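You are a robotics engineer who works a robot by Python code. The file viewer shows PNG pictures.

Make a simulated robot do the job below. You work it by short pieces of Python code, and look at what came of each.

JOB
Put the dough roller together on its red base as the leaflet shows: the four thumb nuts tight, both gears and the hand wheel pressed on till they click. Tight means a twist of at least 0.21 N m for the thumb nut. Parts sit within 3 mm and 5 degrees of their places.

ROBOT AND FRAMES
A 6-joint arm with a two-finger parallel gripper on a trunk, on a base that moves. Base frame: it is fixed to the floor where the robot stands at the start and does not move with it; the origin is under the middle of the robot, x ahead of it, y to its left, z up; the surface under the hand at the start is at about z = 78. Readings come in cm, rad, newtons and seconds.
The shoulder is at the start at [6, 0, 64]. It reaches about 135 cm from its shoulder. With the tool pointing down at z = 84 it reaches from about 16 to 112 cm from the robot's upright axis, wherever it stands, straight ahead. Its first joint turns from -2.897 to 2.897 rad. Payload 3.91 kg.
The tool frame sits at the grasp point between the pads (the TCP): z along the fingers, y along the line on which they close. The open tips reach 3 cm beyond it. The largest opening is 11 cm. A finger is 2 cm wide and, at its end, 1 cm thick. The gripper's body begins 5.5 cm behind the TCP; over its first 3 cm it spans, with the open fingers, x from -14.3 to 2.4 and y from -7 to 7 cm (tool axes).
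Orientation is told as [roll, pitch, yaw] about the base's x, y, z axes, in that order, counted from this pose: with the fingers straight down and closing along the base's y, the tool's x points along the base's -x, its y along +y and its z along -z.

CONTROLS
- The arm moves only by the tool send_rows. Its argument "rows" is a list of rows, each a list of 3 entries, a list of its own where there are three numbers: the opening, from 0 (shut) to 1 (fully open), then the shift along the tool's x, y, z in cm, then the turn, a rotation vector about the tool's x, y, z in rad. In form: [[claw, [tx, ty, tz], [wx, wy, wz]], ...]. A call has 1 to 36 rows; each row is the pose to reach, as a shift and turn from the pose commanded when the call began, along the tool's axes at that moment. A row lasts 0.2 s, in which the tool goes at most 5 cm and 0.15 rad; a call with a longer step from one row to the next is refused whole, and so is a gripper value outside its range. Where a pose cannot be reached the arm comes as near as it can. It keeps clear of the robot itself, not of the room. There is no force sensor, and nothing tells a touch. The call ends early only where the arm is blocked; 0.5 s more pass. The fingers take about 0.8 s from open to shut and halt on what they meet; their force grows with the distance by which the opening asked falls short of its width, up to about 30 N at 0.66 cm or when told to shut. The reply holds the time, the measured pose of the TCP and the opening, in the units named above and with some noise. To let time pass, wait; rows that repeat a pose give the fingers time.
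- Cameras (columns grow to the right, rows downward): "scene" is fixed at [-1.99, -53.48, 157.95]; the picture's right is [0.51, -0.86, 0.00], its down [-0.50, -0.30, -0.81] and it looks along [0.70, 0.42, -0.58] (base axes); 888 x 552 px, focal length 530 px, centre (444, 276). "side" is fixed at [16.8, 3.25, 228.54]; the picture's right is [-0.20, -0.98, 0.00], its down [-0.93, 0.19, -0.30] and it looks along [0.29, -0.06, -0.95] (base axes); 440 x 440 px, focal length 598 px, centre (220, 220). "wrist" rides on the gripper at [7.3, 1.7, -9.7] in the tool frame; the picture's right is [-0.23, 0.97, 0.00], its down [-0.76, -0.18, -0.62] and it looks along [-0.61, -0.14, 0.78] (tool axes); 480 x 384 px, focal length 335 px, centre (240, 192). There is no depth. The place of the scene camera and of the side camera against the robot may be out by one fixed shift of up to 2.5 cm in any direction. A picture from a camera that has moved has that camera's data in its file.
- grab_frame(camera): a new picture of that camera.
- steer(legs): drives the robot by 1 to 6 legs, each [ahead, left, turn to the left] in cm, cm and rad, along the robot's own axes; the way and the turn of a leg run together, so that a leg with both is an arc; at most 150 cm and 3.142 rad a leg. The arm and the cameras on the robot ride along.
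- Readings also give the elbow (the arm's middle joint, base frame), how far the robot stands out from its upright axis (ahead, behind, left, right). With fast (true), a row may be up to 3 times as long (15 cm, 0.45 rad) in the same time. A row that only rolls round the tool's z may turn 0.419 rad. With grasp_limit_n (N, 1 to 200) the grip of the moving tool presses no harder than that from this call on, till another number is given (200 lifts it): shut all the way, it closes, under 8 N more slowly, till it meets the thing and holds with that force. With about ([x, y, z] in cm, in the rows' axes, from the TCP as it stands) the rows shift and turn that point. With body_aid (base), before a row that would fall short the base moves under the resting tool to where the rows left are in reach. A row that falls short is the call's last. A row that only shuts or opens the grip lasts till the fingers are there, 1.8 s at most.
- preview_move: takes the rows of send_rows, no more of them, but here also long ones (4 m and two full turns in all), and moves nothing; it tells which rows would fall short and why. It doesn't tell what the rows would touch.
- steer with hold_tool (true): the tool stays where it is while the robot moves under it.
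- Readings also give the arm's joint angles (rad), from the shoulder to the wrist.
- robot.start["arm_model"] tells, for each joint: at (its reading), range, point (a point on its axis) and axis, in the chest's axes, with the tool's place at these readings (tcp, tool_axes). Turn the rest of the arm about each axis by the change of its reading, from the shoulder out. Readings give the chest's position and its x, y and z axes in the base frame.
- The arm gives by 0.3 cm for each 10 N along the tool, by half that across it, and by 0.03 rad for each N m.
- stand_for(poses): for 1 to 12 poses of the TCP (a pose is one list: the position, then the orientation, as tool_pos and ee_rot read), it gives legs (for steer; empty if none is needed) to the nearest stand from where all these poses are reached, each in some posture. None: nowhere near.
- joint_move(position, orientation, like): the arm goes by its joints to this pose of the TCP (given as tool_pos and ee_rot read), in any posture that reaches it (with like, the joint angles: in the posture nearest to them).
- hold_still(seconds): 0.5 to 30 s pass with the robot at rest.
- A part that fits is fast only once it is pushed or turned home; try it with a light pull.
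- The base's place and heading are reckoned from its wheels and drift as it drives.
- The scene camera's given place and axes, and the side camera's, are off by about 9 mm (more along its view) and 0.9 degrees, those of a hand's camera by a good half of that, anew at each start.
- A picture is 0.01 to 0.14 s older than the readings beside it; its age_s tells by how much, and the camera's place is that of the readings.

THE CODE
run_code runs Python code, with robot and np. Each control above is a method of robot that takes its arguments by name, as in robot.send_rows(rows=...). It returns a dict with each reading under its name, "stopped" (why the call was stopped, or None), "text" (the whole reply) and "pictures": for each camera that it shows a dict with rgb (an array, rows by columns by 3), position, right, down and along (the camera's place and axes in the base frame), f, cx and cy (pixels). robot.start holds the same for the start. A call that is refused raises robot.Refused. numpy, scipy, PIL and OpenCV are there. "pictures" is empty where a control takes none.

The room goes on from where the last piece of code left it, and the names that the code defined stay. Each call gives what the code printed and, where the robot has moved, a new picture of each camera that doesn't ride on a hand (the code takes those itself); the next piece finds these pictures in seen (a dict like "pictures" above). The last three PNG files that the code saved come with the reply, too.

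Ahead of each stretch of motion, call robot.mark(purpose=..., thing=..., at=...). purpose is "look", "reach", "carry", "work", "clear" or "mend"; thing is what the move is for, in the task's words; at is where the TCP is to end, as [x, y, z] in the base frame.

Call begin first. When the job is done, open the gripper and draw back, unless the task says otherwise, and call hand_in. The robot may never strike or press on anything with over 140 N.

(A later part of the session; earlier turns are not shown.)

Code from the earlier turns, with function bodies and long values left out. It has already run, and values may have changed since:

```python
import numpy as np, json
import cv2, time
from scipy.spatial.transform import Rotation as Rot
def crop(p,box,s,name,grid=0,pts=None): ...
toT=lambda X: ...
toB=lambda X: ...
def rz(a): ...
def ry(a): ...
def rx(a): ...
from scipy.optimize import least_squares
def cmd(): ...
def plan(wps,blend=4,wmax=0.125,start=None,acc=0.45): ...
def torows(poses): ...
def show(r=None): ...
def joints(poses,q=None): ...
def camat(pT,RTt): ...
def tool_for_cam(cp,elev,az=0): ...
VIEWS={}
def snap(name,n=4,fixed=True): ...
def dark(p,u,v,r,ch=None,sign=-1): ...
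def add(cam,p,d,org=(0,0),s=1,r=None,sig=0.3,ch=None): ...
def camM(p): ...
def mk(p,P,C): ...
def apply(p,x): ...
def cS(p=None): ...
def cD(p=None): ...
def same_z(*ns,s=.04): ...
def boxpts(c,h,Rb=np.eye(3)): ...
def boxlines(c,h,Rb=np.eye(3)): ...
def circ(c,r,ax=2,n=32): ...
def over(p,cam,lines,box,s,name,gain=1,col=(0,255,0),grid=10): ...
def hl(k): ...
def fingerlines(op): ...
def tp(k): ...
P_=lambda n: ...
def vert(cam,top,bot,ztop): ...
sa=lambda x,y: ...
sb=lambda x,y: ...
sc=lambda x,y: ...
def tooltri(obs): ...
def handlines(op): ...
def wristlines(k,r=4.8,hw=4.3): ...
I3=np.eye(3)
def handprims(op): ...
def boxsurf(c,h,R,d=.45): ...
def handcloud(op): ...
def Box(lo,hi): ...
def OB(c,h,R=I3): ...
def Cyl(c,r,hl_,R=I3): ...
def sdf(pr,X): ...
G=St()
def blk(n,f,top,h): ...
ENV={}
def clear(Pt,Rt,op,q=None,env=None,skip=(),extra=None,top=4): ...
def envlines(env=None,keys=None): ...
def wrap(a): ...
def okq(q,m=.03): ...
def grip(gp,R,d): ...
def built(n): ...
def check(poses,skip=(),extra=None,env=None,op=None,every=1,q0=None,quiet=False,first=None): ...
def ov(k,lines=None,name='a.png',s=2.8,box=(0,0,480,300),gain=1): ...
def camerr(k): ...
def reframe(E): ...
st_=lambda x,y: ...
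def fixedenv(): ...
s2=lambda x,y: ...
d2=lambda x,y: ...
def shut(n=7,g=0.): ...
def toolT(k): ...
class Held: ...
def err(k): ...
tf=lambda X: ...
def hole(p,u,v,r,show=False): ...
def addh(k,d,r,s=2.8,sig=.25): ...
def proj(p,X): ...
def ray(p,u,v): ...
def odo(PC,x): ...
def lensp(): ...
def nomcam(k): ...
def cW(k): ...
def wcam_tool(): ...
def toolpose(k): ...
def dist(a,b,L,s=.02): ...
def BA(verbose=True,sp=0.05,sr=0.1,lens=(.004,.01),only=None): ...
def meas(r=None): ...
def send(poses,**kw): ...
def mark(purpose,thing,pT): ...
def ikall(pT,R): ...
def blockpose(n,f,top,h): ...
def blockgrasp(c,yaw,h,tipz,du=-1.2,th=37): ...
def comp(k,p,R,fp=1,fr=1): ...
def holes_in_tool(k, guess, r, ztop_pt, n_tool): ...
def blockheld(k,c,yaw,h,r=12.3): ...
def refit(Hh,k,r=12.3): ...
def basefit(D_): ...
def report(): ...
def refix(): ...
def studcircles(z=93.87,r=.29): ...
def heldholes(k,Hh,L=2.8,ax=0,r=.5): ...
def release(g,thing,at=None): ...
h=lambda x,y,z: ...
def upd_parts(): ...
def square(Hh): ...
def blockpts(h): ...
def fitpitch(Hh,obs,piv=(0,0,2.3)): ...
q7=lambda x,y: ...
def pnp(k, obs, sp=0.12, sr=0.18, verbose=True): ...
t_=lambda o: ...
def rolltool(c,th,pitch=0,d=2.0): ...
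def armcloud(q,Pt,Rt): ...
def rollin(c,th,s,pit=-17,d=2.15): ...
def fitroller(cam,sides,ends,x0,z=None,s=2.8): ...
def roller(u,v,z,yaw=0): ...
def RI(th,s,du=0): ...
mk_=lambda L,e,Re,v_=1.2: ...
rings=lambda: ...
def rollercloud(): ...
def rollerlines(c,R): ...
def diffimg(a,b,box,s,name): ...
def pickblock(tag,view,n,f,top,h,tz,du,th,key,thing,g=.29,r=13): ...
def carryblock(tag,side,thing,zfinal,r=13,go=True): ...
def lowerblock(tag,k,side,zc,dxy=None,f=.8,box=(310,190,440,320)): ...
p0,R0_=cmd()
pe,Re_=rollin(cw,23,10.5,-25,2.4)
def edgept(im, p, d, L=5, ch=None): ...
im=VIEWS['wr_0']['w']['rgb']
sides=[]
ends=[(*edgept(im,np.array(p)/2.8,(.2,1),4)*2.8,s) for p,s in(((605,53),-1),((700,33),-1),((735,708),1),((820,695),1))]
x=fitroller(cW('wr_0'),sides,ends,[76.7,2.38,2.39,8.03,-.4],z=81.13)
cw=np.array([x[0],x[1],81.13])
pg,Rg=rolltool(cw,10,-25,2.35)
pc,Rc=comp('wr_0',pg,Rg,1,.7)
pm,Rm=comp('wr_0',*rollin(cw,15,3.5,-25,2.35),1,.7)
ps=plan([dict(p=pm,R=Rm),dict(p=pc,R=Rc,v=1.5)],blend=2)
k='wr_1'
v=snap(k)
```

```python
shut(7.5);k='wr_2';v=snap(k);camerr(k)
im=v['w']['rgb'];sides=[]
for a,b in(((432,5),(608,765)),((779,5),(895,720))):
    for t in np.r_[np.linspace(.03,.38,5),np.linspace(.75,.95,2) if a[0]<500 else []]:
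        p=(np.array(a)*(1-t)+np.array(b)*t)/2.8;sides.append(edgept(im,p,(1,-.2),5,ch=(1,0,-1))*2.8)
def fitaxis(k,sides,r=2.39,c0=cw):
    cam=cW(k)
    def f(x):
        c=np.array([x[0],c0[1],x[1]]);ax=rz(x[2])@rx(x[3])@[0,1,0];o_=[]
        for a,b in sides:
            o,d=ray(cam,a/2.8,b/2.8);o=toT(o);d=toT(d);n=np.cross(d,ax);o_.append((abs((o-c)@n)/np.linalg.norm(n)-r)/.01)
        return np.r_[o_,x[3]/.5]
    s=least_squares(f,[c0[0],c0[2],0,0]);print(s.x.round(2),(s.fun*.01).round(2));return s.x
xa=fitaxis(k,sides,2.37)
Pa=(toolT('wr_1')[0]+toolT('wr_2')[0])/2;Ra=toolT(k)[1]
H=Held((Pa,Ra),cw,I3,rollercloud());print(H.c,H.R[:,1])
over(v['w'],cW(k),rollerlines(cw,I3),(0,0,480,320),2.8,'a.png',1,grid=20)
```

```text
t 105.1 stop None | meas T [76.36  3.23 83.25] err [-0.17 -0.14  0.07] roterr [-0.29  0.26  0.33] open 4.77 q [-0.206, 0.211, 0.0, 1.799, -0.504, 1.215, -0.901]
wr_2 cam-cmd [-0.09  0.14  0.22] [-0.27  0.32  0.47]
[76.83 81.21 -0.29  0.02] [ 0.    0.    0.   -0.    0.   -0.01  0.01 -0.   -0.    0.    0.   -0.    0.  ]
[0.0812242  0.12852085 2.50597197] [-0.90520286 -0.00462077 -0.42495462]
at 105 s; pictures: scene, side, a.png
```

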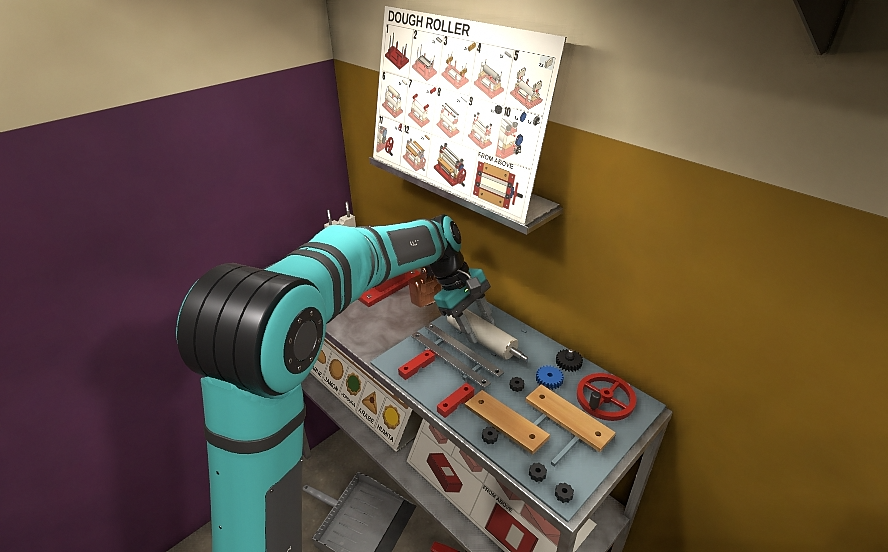

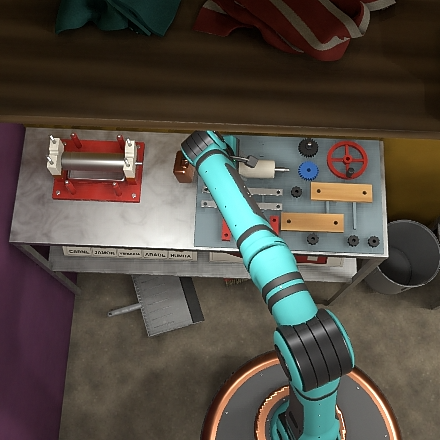

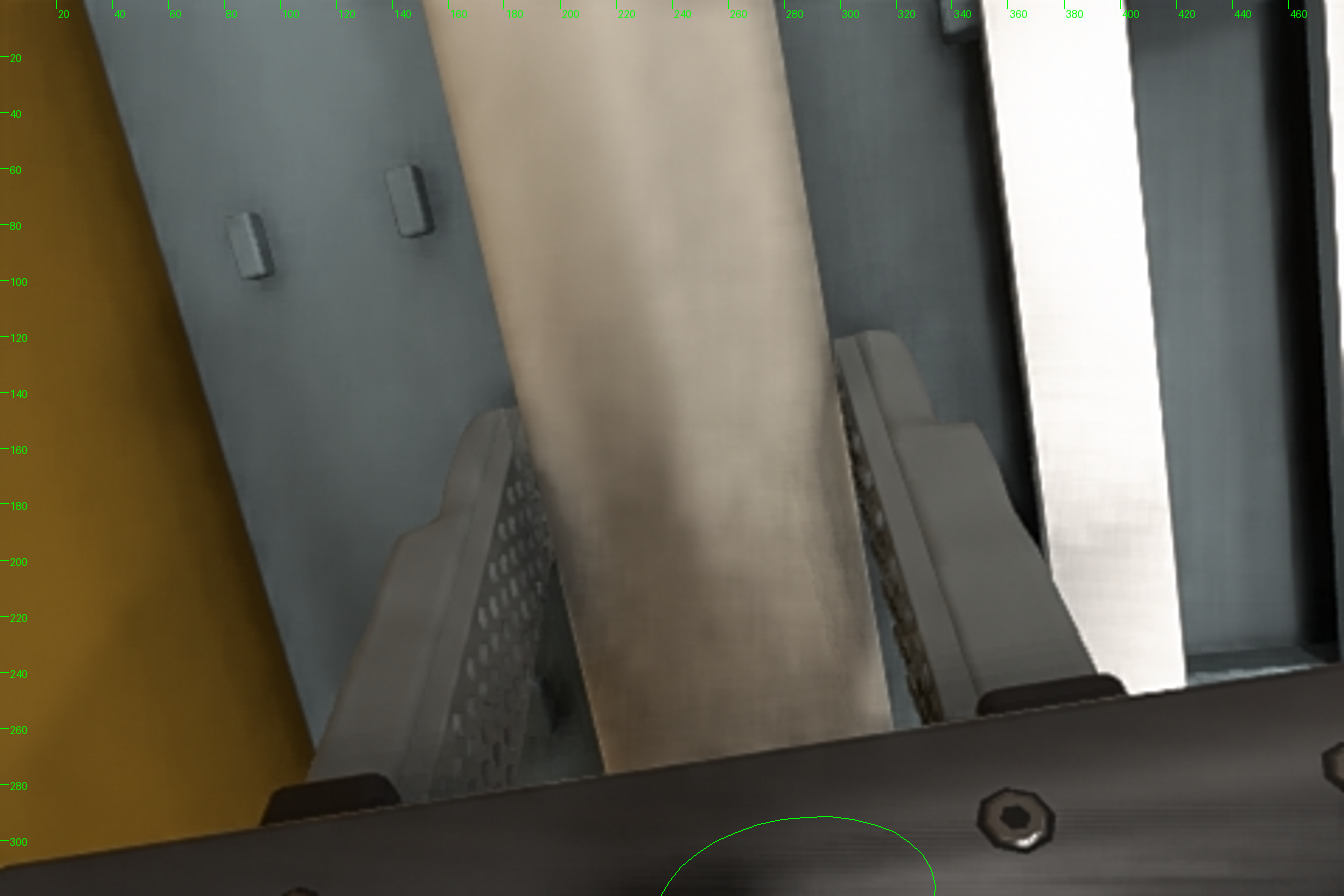

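```python
H.c[1]=0;ax=H.R[:,1].copy();ax[1]=0;ax/=np.linalg.norm(ax);ex=H.R[:,0]-ax*(H.R[:,0]@ax);ex/=np.linalg.norm(ex);H.R=np.stack([ex,ax,np.cross(ex,ax)],1)
ENV.pop('wroll',None)
e,Re=err('s_4');e=np.array([-.42,.1,.08])
pf,Rf=H.tool((G.cu,G.cv,92.6));pc,Rc=pf-e,Re.T@Rf;p0,R0_=cmd()
Rm=ry(-10)@R0_
ps=plan([dict(p=p0+[-.3,0,2.5],v=2),dict(p=p0+[-7,1,11],R=Rm),dict(p=(65,25,pc[2]+4.5)),dict(p=pc+[-5,-.2,4.5],R=Rc),dict(p=pc+[0,0,4.0],v=3),dict(p=pc,v=1.6)],blend=[1.5,5,8,3,1.5])
check(ps,extra=H.cloud,op=4.7)
print(clear(*H.tool((G.cu,G.cv,89.7)),5.8,ikall(*H.tool((G.cu,G.cv,89.7)))[0],top=5))
```

```text
18 rows; q end [-35.  33.   0.  59. -24.  99. -41.] max step [3. 5. 0. 7. 2. 4. 3.] 
   [(0.61, 'whiteR', 'held', 17), (0.74, 'whiteL', 'held', 17), (0.76, 'mat', 'held', 0), (0.88, 'studs', 'held', 13), (0.99, 'shelf', 'wrist', 1), (1.44, 'table', 'held', 0), (1.78, 'tie2', 'tip', 0), (2.53, 'leaflet', 'wrist', 1), (2.71, 'blue', 'held', 0)]
[(1.85, 'studs', 'aux'), (2.03, 'steelB', 'tip'), (3.0, 'whiteL', 'copper'), (3.3, 'lwall', 'copper'), (5.59, 'pegs', 'fing')]
at 105 s; pictures: none, as the robot has not moved
```

```python
ps=plan([dict(p=p0+[-.5,0,1.8],R=ry(-3)@R0_,v=2),dict(p=p0+[-7.5,1,10.5],R=Rm),dict(p=(65,25,pc[2]+4.8)),dict(p=pc+[-5,-.2,4.8],R=Rc),dict(p=pc+[0,0,4.2],v=3),dict(p=pc,v=1.6)],blend=[1.2,5,8,3,1.5])
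check(ps,extra=H.cloud,op=4.7)
mark('carry','white roller',H.tool((G.cu,G.cv,89.7))[0])
send([(p0,R0_,0.)]+ps,grasp_limit_n=200)
k='wr_3';v=snap(k);camerr(k);c_,R_=H.world(k);print((c_-[G.cu,G.cv,0]).round(2),np.degrees(Rot.from_matrix(R_).as_rotvec()).round(2))
pegt=[toB(circ((G.cu+a*6.6,G.cv+s*6,86.68),.22)) for a in(-1,1) for s in(-1,1)]
ov(k,studcircles()+pegt+rollerlines(c_,R_)+envlines(keys=['whiteL','whiteR']),'a.png',box=(0,0,480,320))
over(v['s'],cS(v['s']),rollerlines(c_,R_),(310,180,440,310),9,'b.png',1,grid=10)
over(v['d'],cD(v['d']),rollerlines(c_,R_),(35,120,165,210),10,'c.png',1,grid=10)
```

```text
18 rows; q end [-35.  33.   0.  59. -24.  99. -41.] max step [3. 5. 0. 7. 2. 4. 2.] 
   [(0.61, 'whiteR', 'held', 17), (0.74, 'whiteL', 'held', 17), (0.75, 'mat', 'held', 0), (0.95, 'studs', 'held', 16), (1.43, 'table', 'held', 0), (1.62, 'tie2', 'tip', 1), (2.34, 'shelf', 'wrist', 1), (2.72, 'blue', 'held', 0), (2.95, 'steelB', 'held', 17)]
t 110.0 stop None | meas T [75.24 41.74 94.87] err [-0.39 -0.12  0.15] roterr [-0.07  0.37  0.06] open 4.7 q [-0.606, 0.565, 0.0, 1.052, -0.419, 1.737, -0.719]
wr_3 cam-cmd [-0.42  0.12  0.02] [-0.16  0.37  0.39]
[-0.01  0.02 92.54] [-0.09  0.03 -0.11]
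at 110 s; pictures: scene, side, a.png, b.png, c.png
```

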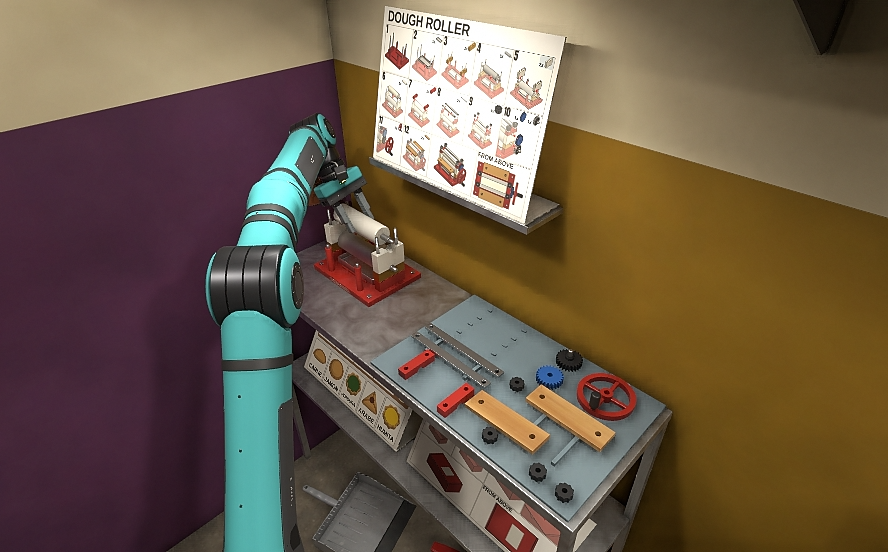

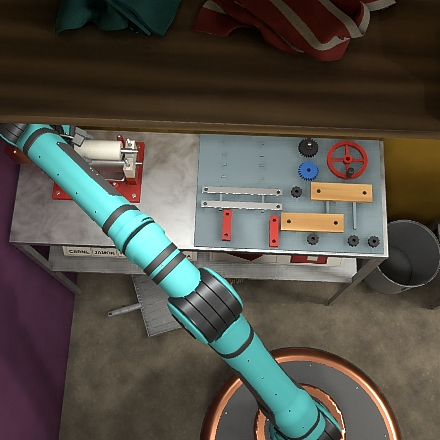

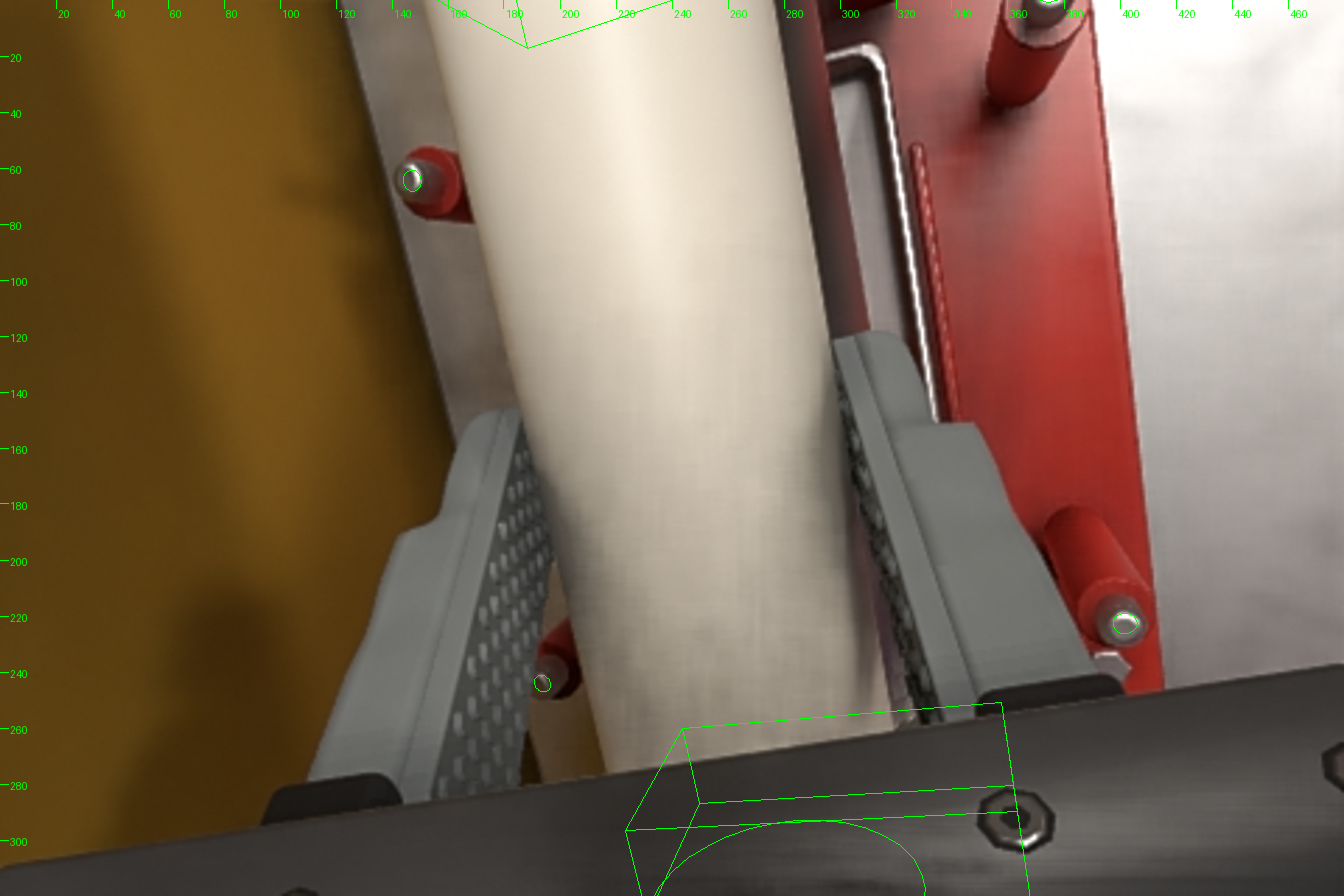

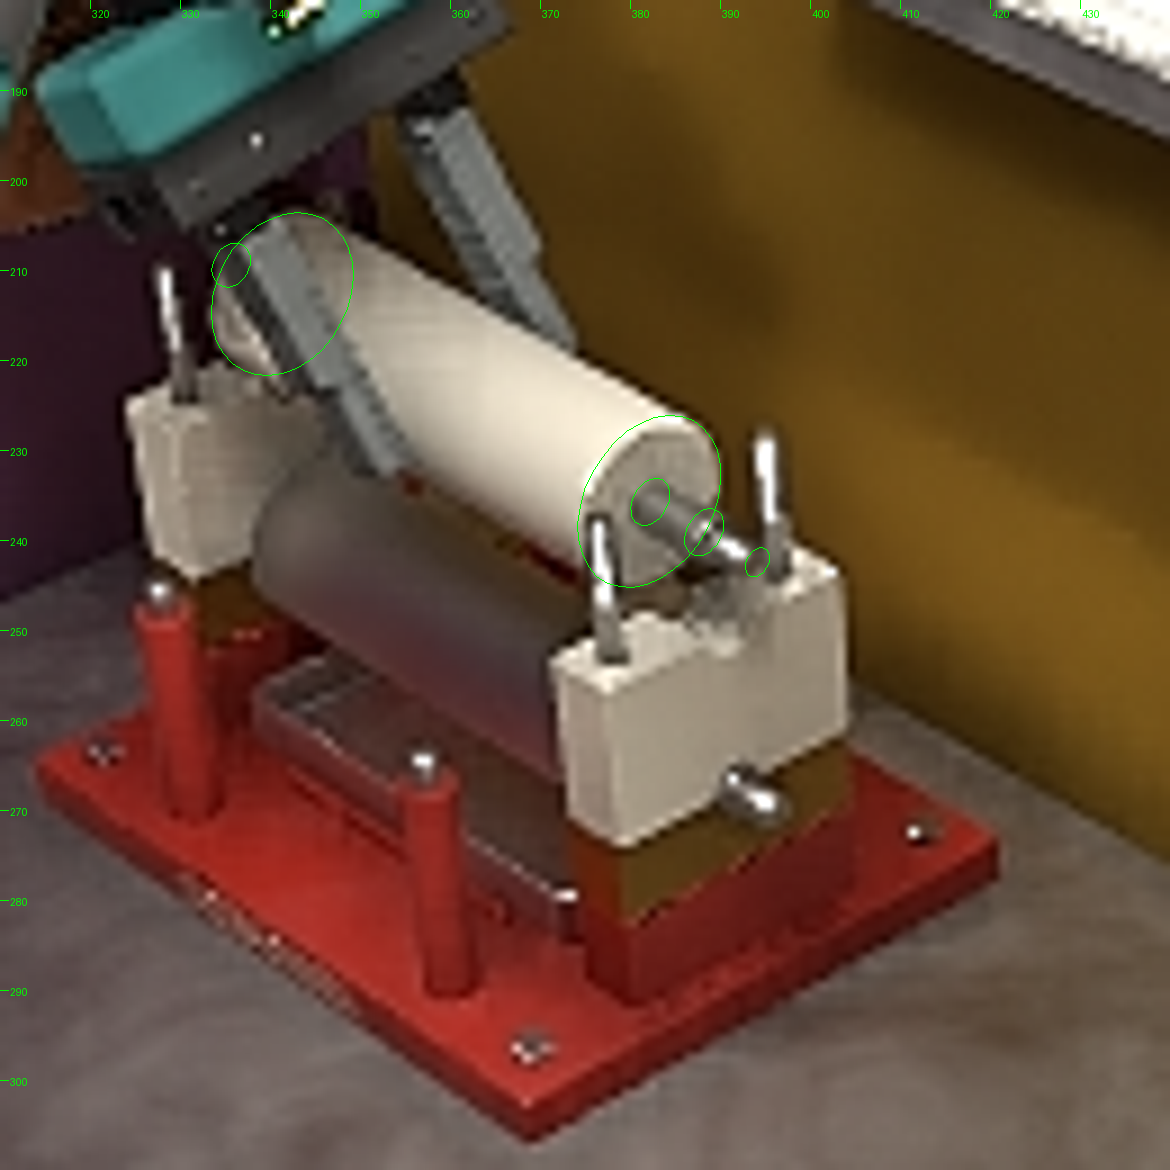

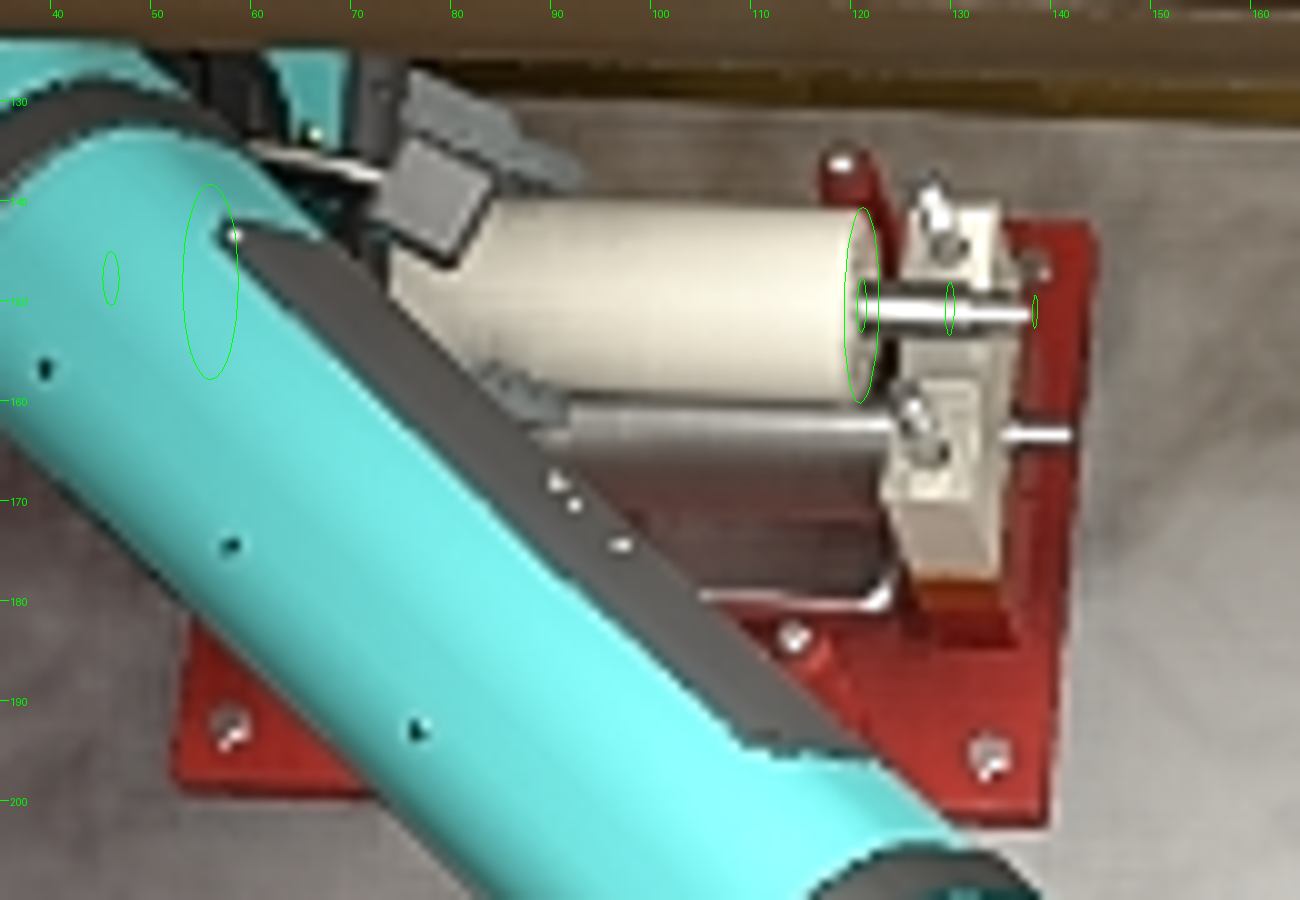

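```python
p0,R0_=cmd()
ps=plan([dict(p=p0+[0.02,0,-3.0],v=.8)]);check(ps,op=4.7);send(ps)
k='wr_5';v=snap(k);camerr(k);c_,R_=H.world(k);print((c_-[G.cu,G.cv,0]).round(2),np.degrees(Rot.from_matrix(R_).as_rotvec()).round(2))
ov(k,studcircles()+pegt+rollerlines(c_,R_),'a.png',box=(0,0,480,320))
over(v['s'],cS(v['s']),rollerlines(c_,R_),(310,180,440,310),9,'b.png',1,grid=10)
over(v['d'],cD(v['d']),rollerlines(c_,R_),(35,120,165,210),10,'c.png',1,grid=10)
```

```text
5 rows; q end [-35.  33.   0.  63. -24.  97. -40.] max step [0. 1. 0. 1. 0. 1. 0.] 
   [(1.42, 'steelB', 'tip', 4), (1.85, 'studs', 'aux', 4), (2.81, 'whiteL', 'copper', 4), (3.36, 'lwall', 'copper', 0)]
t 111.5 stop None | meas T [75.27 41.75 92.01] err [-0.39 -0.11  0.29] roterr [-0.08  0.27  0.34] open 4.7 q [-0.606, 0.565, 0.0, 1.103, -0.419, 1.689, -0.703]
wr_5 cam-cmd [-0.4   0.13  0.28] [-0.23  0.35  0.67]
[ 0.04  0.02 89.8 ] [-0.15  0.01  0.17]
at 112 s; pictures: scene, side, a.png, b.png, c.png
```

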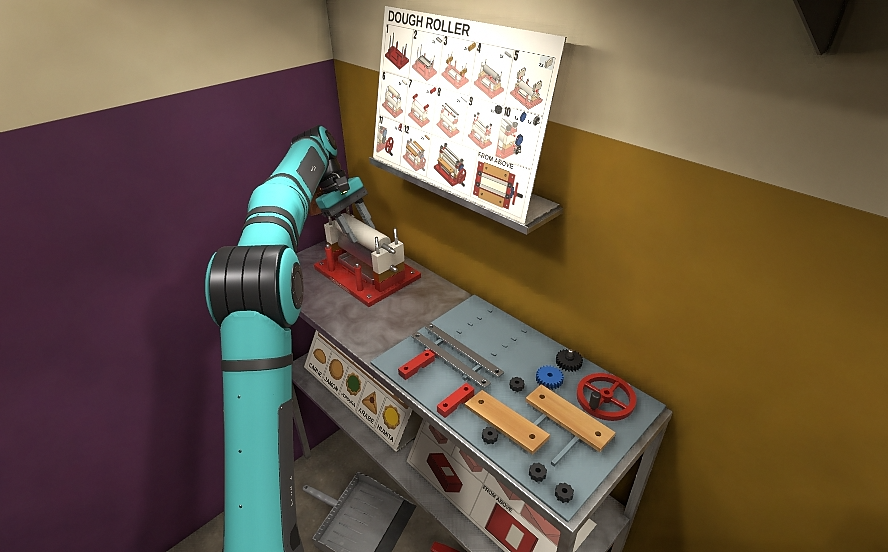

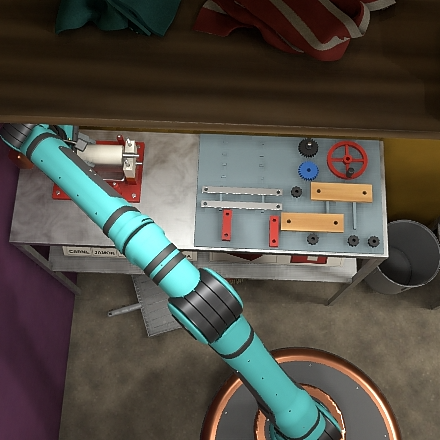

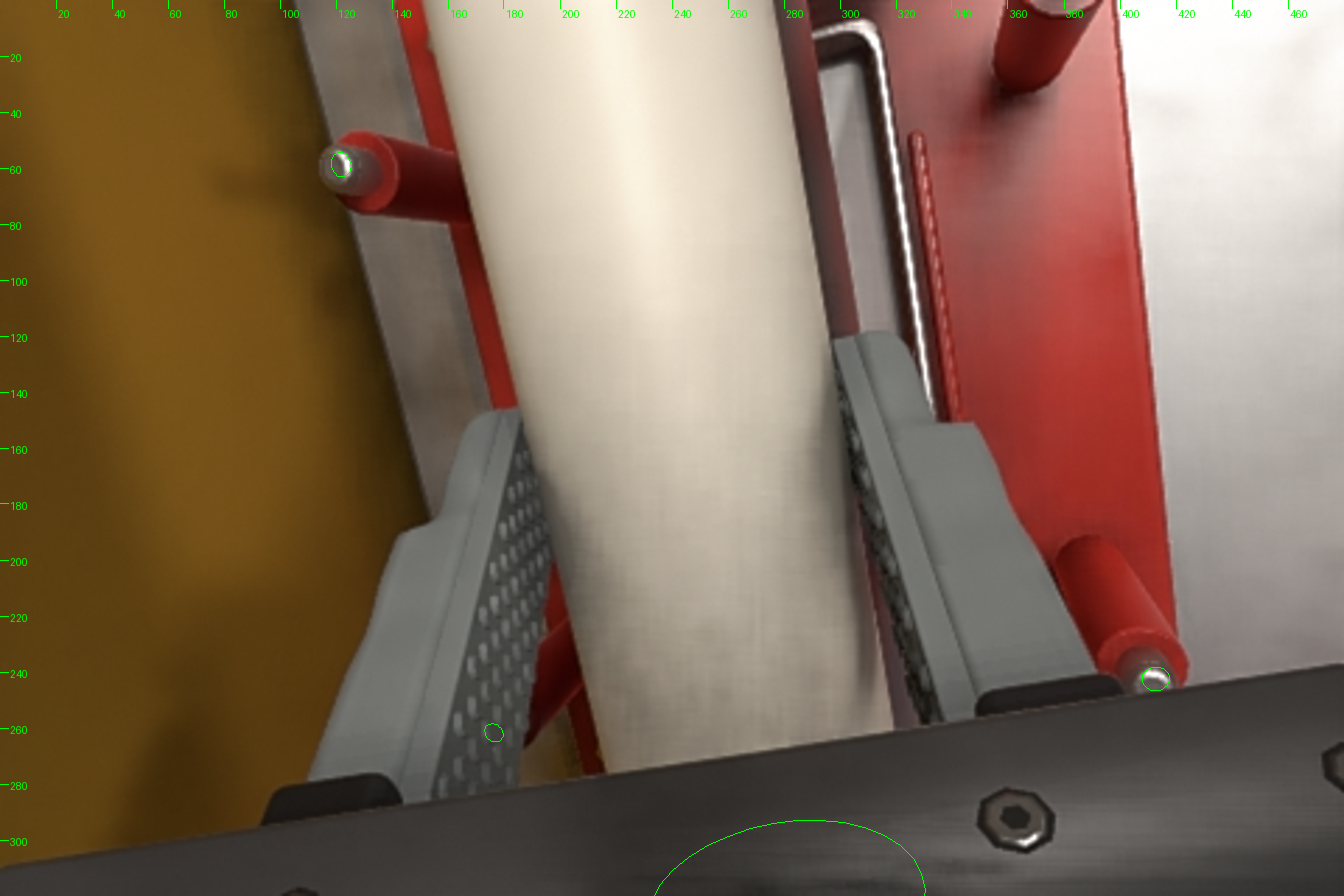

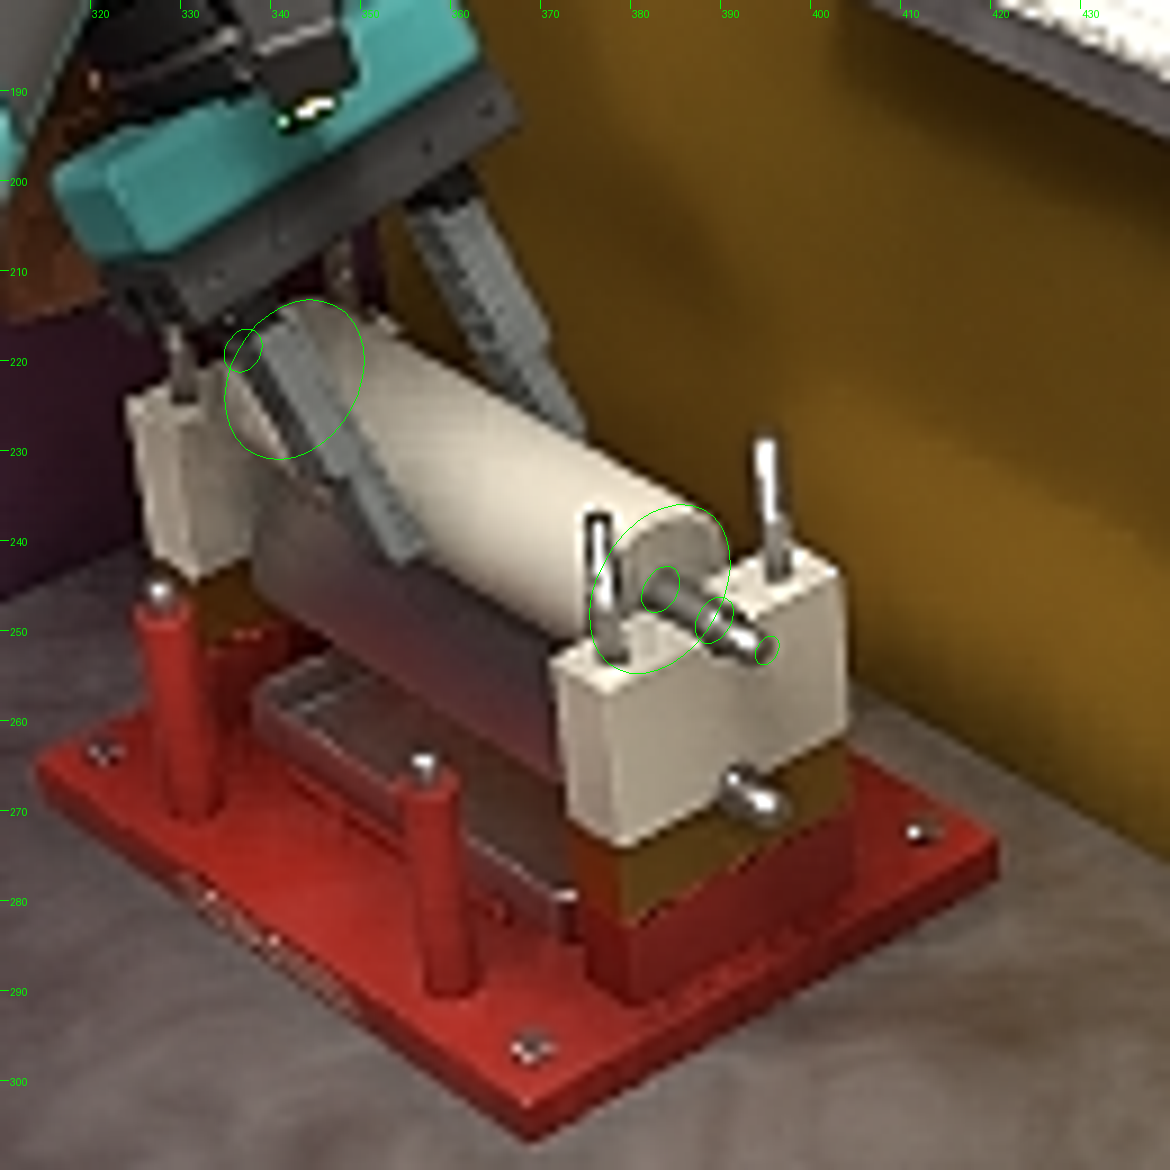

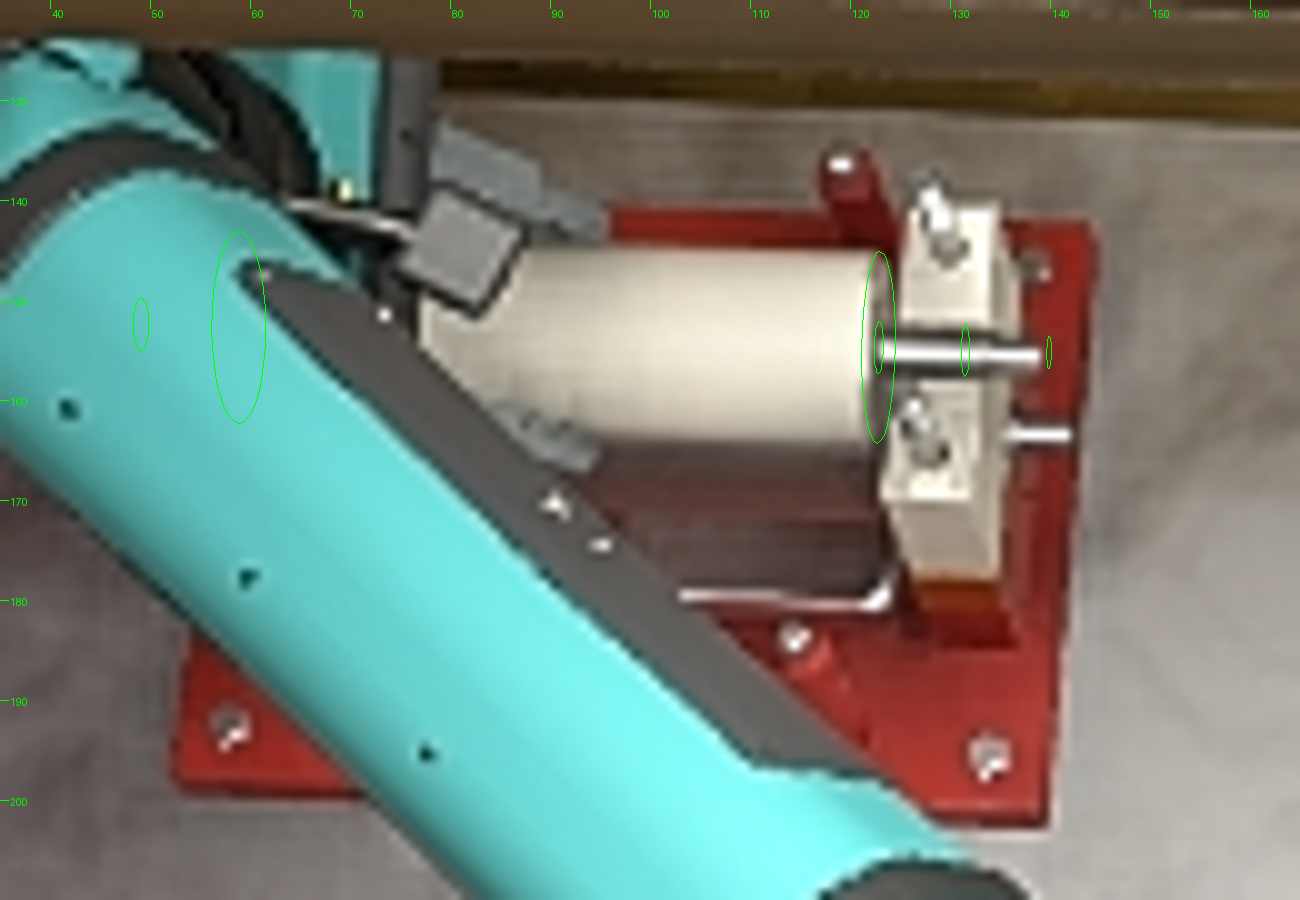

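```python
ENV['whiteB']=roller(G.cu,G.cv,89.72,0)
for th,du,tz in((37,-3.15,.92),(35,-3.2,.85),(30,-3.3,.8),(25,-3.4,.72)):
    out=[]
    for side in(-1,1):
        p,R=blockgrasp(np.array([G.cu,G.cv+side*9.5,89.57+.81]),0,1.62,tz,du,th);q=ikall(p,R)[0];out.append(clear(p,R,3.0,q,top=3))
    for n,f,key in(('r1n','r1f','red1'),('r2n','r2f','red2')):
        bc,by=blockpose(n,f,80.32,1.62);p,R=blockgrasp(bc,by,1.62,tz,du,th);q=ikall(p,R)[0];out.append((np.degrees(q).round(),clear(p,R,3.2,q,skip=(key,),top=3)))
    print(th,du,tz,*out,sep='\n   ')
```

```text
37
   -3.15
   0.92
   [(0.33, 'whiteB', 'tip'), (0.51, 'whiteR', 'tip'), (1.1, 'studs', 'tip')]
   [(0.33, 'whiteB', 'tip'), (0.51, 'whiteL', 'tip'), (1.1, 'studs', 'tip')]
   (array([ -22.,  -13.,    0.,  134.,  -40.,   34., -115.]), [(0.34, 'mat', 'tip'), (1.02, 'table', 'tip'), (7.17, 'tie1', 'tip')])
   (array([  -6.,  -20.,    0.,  140.,  -25.,   27., -142.]), [(0.34, 'mat', 'tip'), (1.02, 'table', 'tip'), (2.52, 'board1', 'tip')])
35
   -3.2
   0.85
   [(0.31, 'whiteB', 'tip'), (0.49, 'whiteR', 'tip'), (1.1, 'studs', 'tip')]
   [(0.31, 'whiteB', 'tip'), (0.49, 'whiteL', 'tip'), (1.1, 'studs', 'tip')]
   (array([ -22.,  -12.,    0.,  133.,  -36.,   35., -118.]), [(0.3, 'mat', 'tip'), (0.98, 'table', 'tip'), (7.2, 'tie1', 'tip')])
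   (array([  -5.,  -20.,    0.,  139.,  -22.,   29., -145.]), [(0.3, 'mat', 'tip'), (0.98, 'table', 'tip'), (2.55, 'board1', 'tip')])
30
   -3.3
   0.8
   [(0.3, 'whiteB', 'tip'), (0.53, 'whiteR', 'tip'), (1.1, 'studs', 'tip')]
   [(0.3, 'whiteB', 'tip'), (0.53, 'whiteL', 'tip'), (1.1, 'studs', 'tip')]
   (array([ -20.,  -11.,    0.,  131.,  -28.,   38., -127.]), [(0.32, 'mat', 'tip'), (1.0, 'table', 'tip'), (7.25, 'tie1', 'tip')])
   (array([  -5.,  -18.,    0.,  137.,  -16.,   34., -151.]), [(0.32, 'mat', 'tip'), (1.0, 'table', 'tip'), (2.6, 'board1', 'tip')])
25
   -3.4
   0.72
   [(0.29, 'whiteB', 'tip'), (0.58, 'whiteR', 'tip'), (1.1, 'studs', 'tip')]
   [(0.29, 'whiteB', 'tip'), (0.58, 'whiteL', 'tip'), (1.1, 'studs', 'tip')]
   (array([ -19.,  -10.,    0.,  129.,  -21.,   42., -133.]), [(0.32, 'mat', 'tip'), (1.0, 'table', 'tip'), (7.31, 'tie1', 'tip')])
   (array([  -4.,  -17.,    0.,  135.,  -11.,   39., -156.]), [(0.32, 'mat', 'tip'), (1.0, 'table', 'tip'), (2.66, 'board1', 'tip')])
at 112 s; pictures: none, as the robot has not moved
```

```python
RG=dict(tz=.72,du=-3.22,th=30)
bc,by=blockpose('r1n','r1f',80.32,1.62);print(bc,by)
pg,Rg=blockgrasp(bc,by,1.62,RG['tz'],RG['du'],RG['th']);pc,Rc=comp('w2_0',pg,Rg,1,.6)
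p0,R0_=cmd()
ps=plan([dict(p=p0+5.5*(ry(-10)@[0,0,1]),v=2.5),dict(p=(66,36,99)),dict(p=(57,14,93),R=Rc,g=.29),dict(p=pc+[0,0,7.5]),dict(p=pc+[0,0,6.0],v=2)],blend=[2.5,7,5,1.2],start=(p0,R0_,.53))
q=check(ps,first=(p0,R0_,.53))
```

```text
[61.27116454  6.15450582 79.51      ] -1.5201136687530485
20 rows; q end [ -20.  -14.    0.  127.  -25.   44. -131.] max step [ 4.  5.  0.  7.  2.  4. 10.] 
   [(0.1, 'whiteB', 'tip', 0), (2.48, 'steelB', 'tip', 0), (2.5, 'studs', 'aux', 0), (3.36, 'lwall', 'copper', 0), (3.54, 'whiteL', 'copper', 0), (3.94, 'shelf', 'body', 3)]
at 112 s; pictures: none, as the robot has not moved
```

```python
release(.53,'white roller',p0+5.5*(ry(-10)@[0,0,1]))
mark('reach','red cap',pg);send(ps)
k='r1_0';v=snap(k);camerr(k)
ov(k,[toB(circ(P_(n),.5)) for n in('r2n','r2f','r1n','r1f','t1l','t1r')]+envlines(keys=['red1']),'a.png')
over(v['s'],cS(v['s']),rollerlines(np.array([G.cu,G.cv,89.72]),I3),(310,180,440,310),9,'b.png',1,grid=10)
over(v['d'],cD(v['d']),rollerlines(np.array([G.cu,G.cv,89.72]),I3),(35,120,165,210),10,'c.png',1,grid=10)
```

```text
t 112.1 stop None | meas T [75.37 41.82 91.76] err [-0.29 -0.04  0.04] roterr [-0.31  0.29 -0.01] open 5.8 q [-0.606, 0.567, 0.0, 1.103, -0.417, 1.691, -0.695]
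t 117.3 stop None | meas T [56.45  6.17 88.07] err [-0.23 -0.16  0.17] roterr [0.21 0.2  0.03] open 3.19 q [-0.354, -0.25, 0.0, 2.211, -0.417, 0.777, -2.292]
r1_0 cam-cmd [-0.13 -0.25  0.27] [0.19 0.12 0.34]
at 117 s; pictures: scene, side, a.png, b.png, c.png
```

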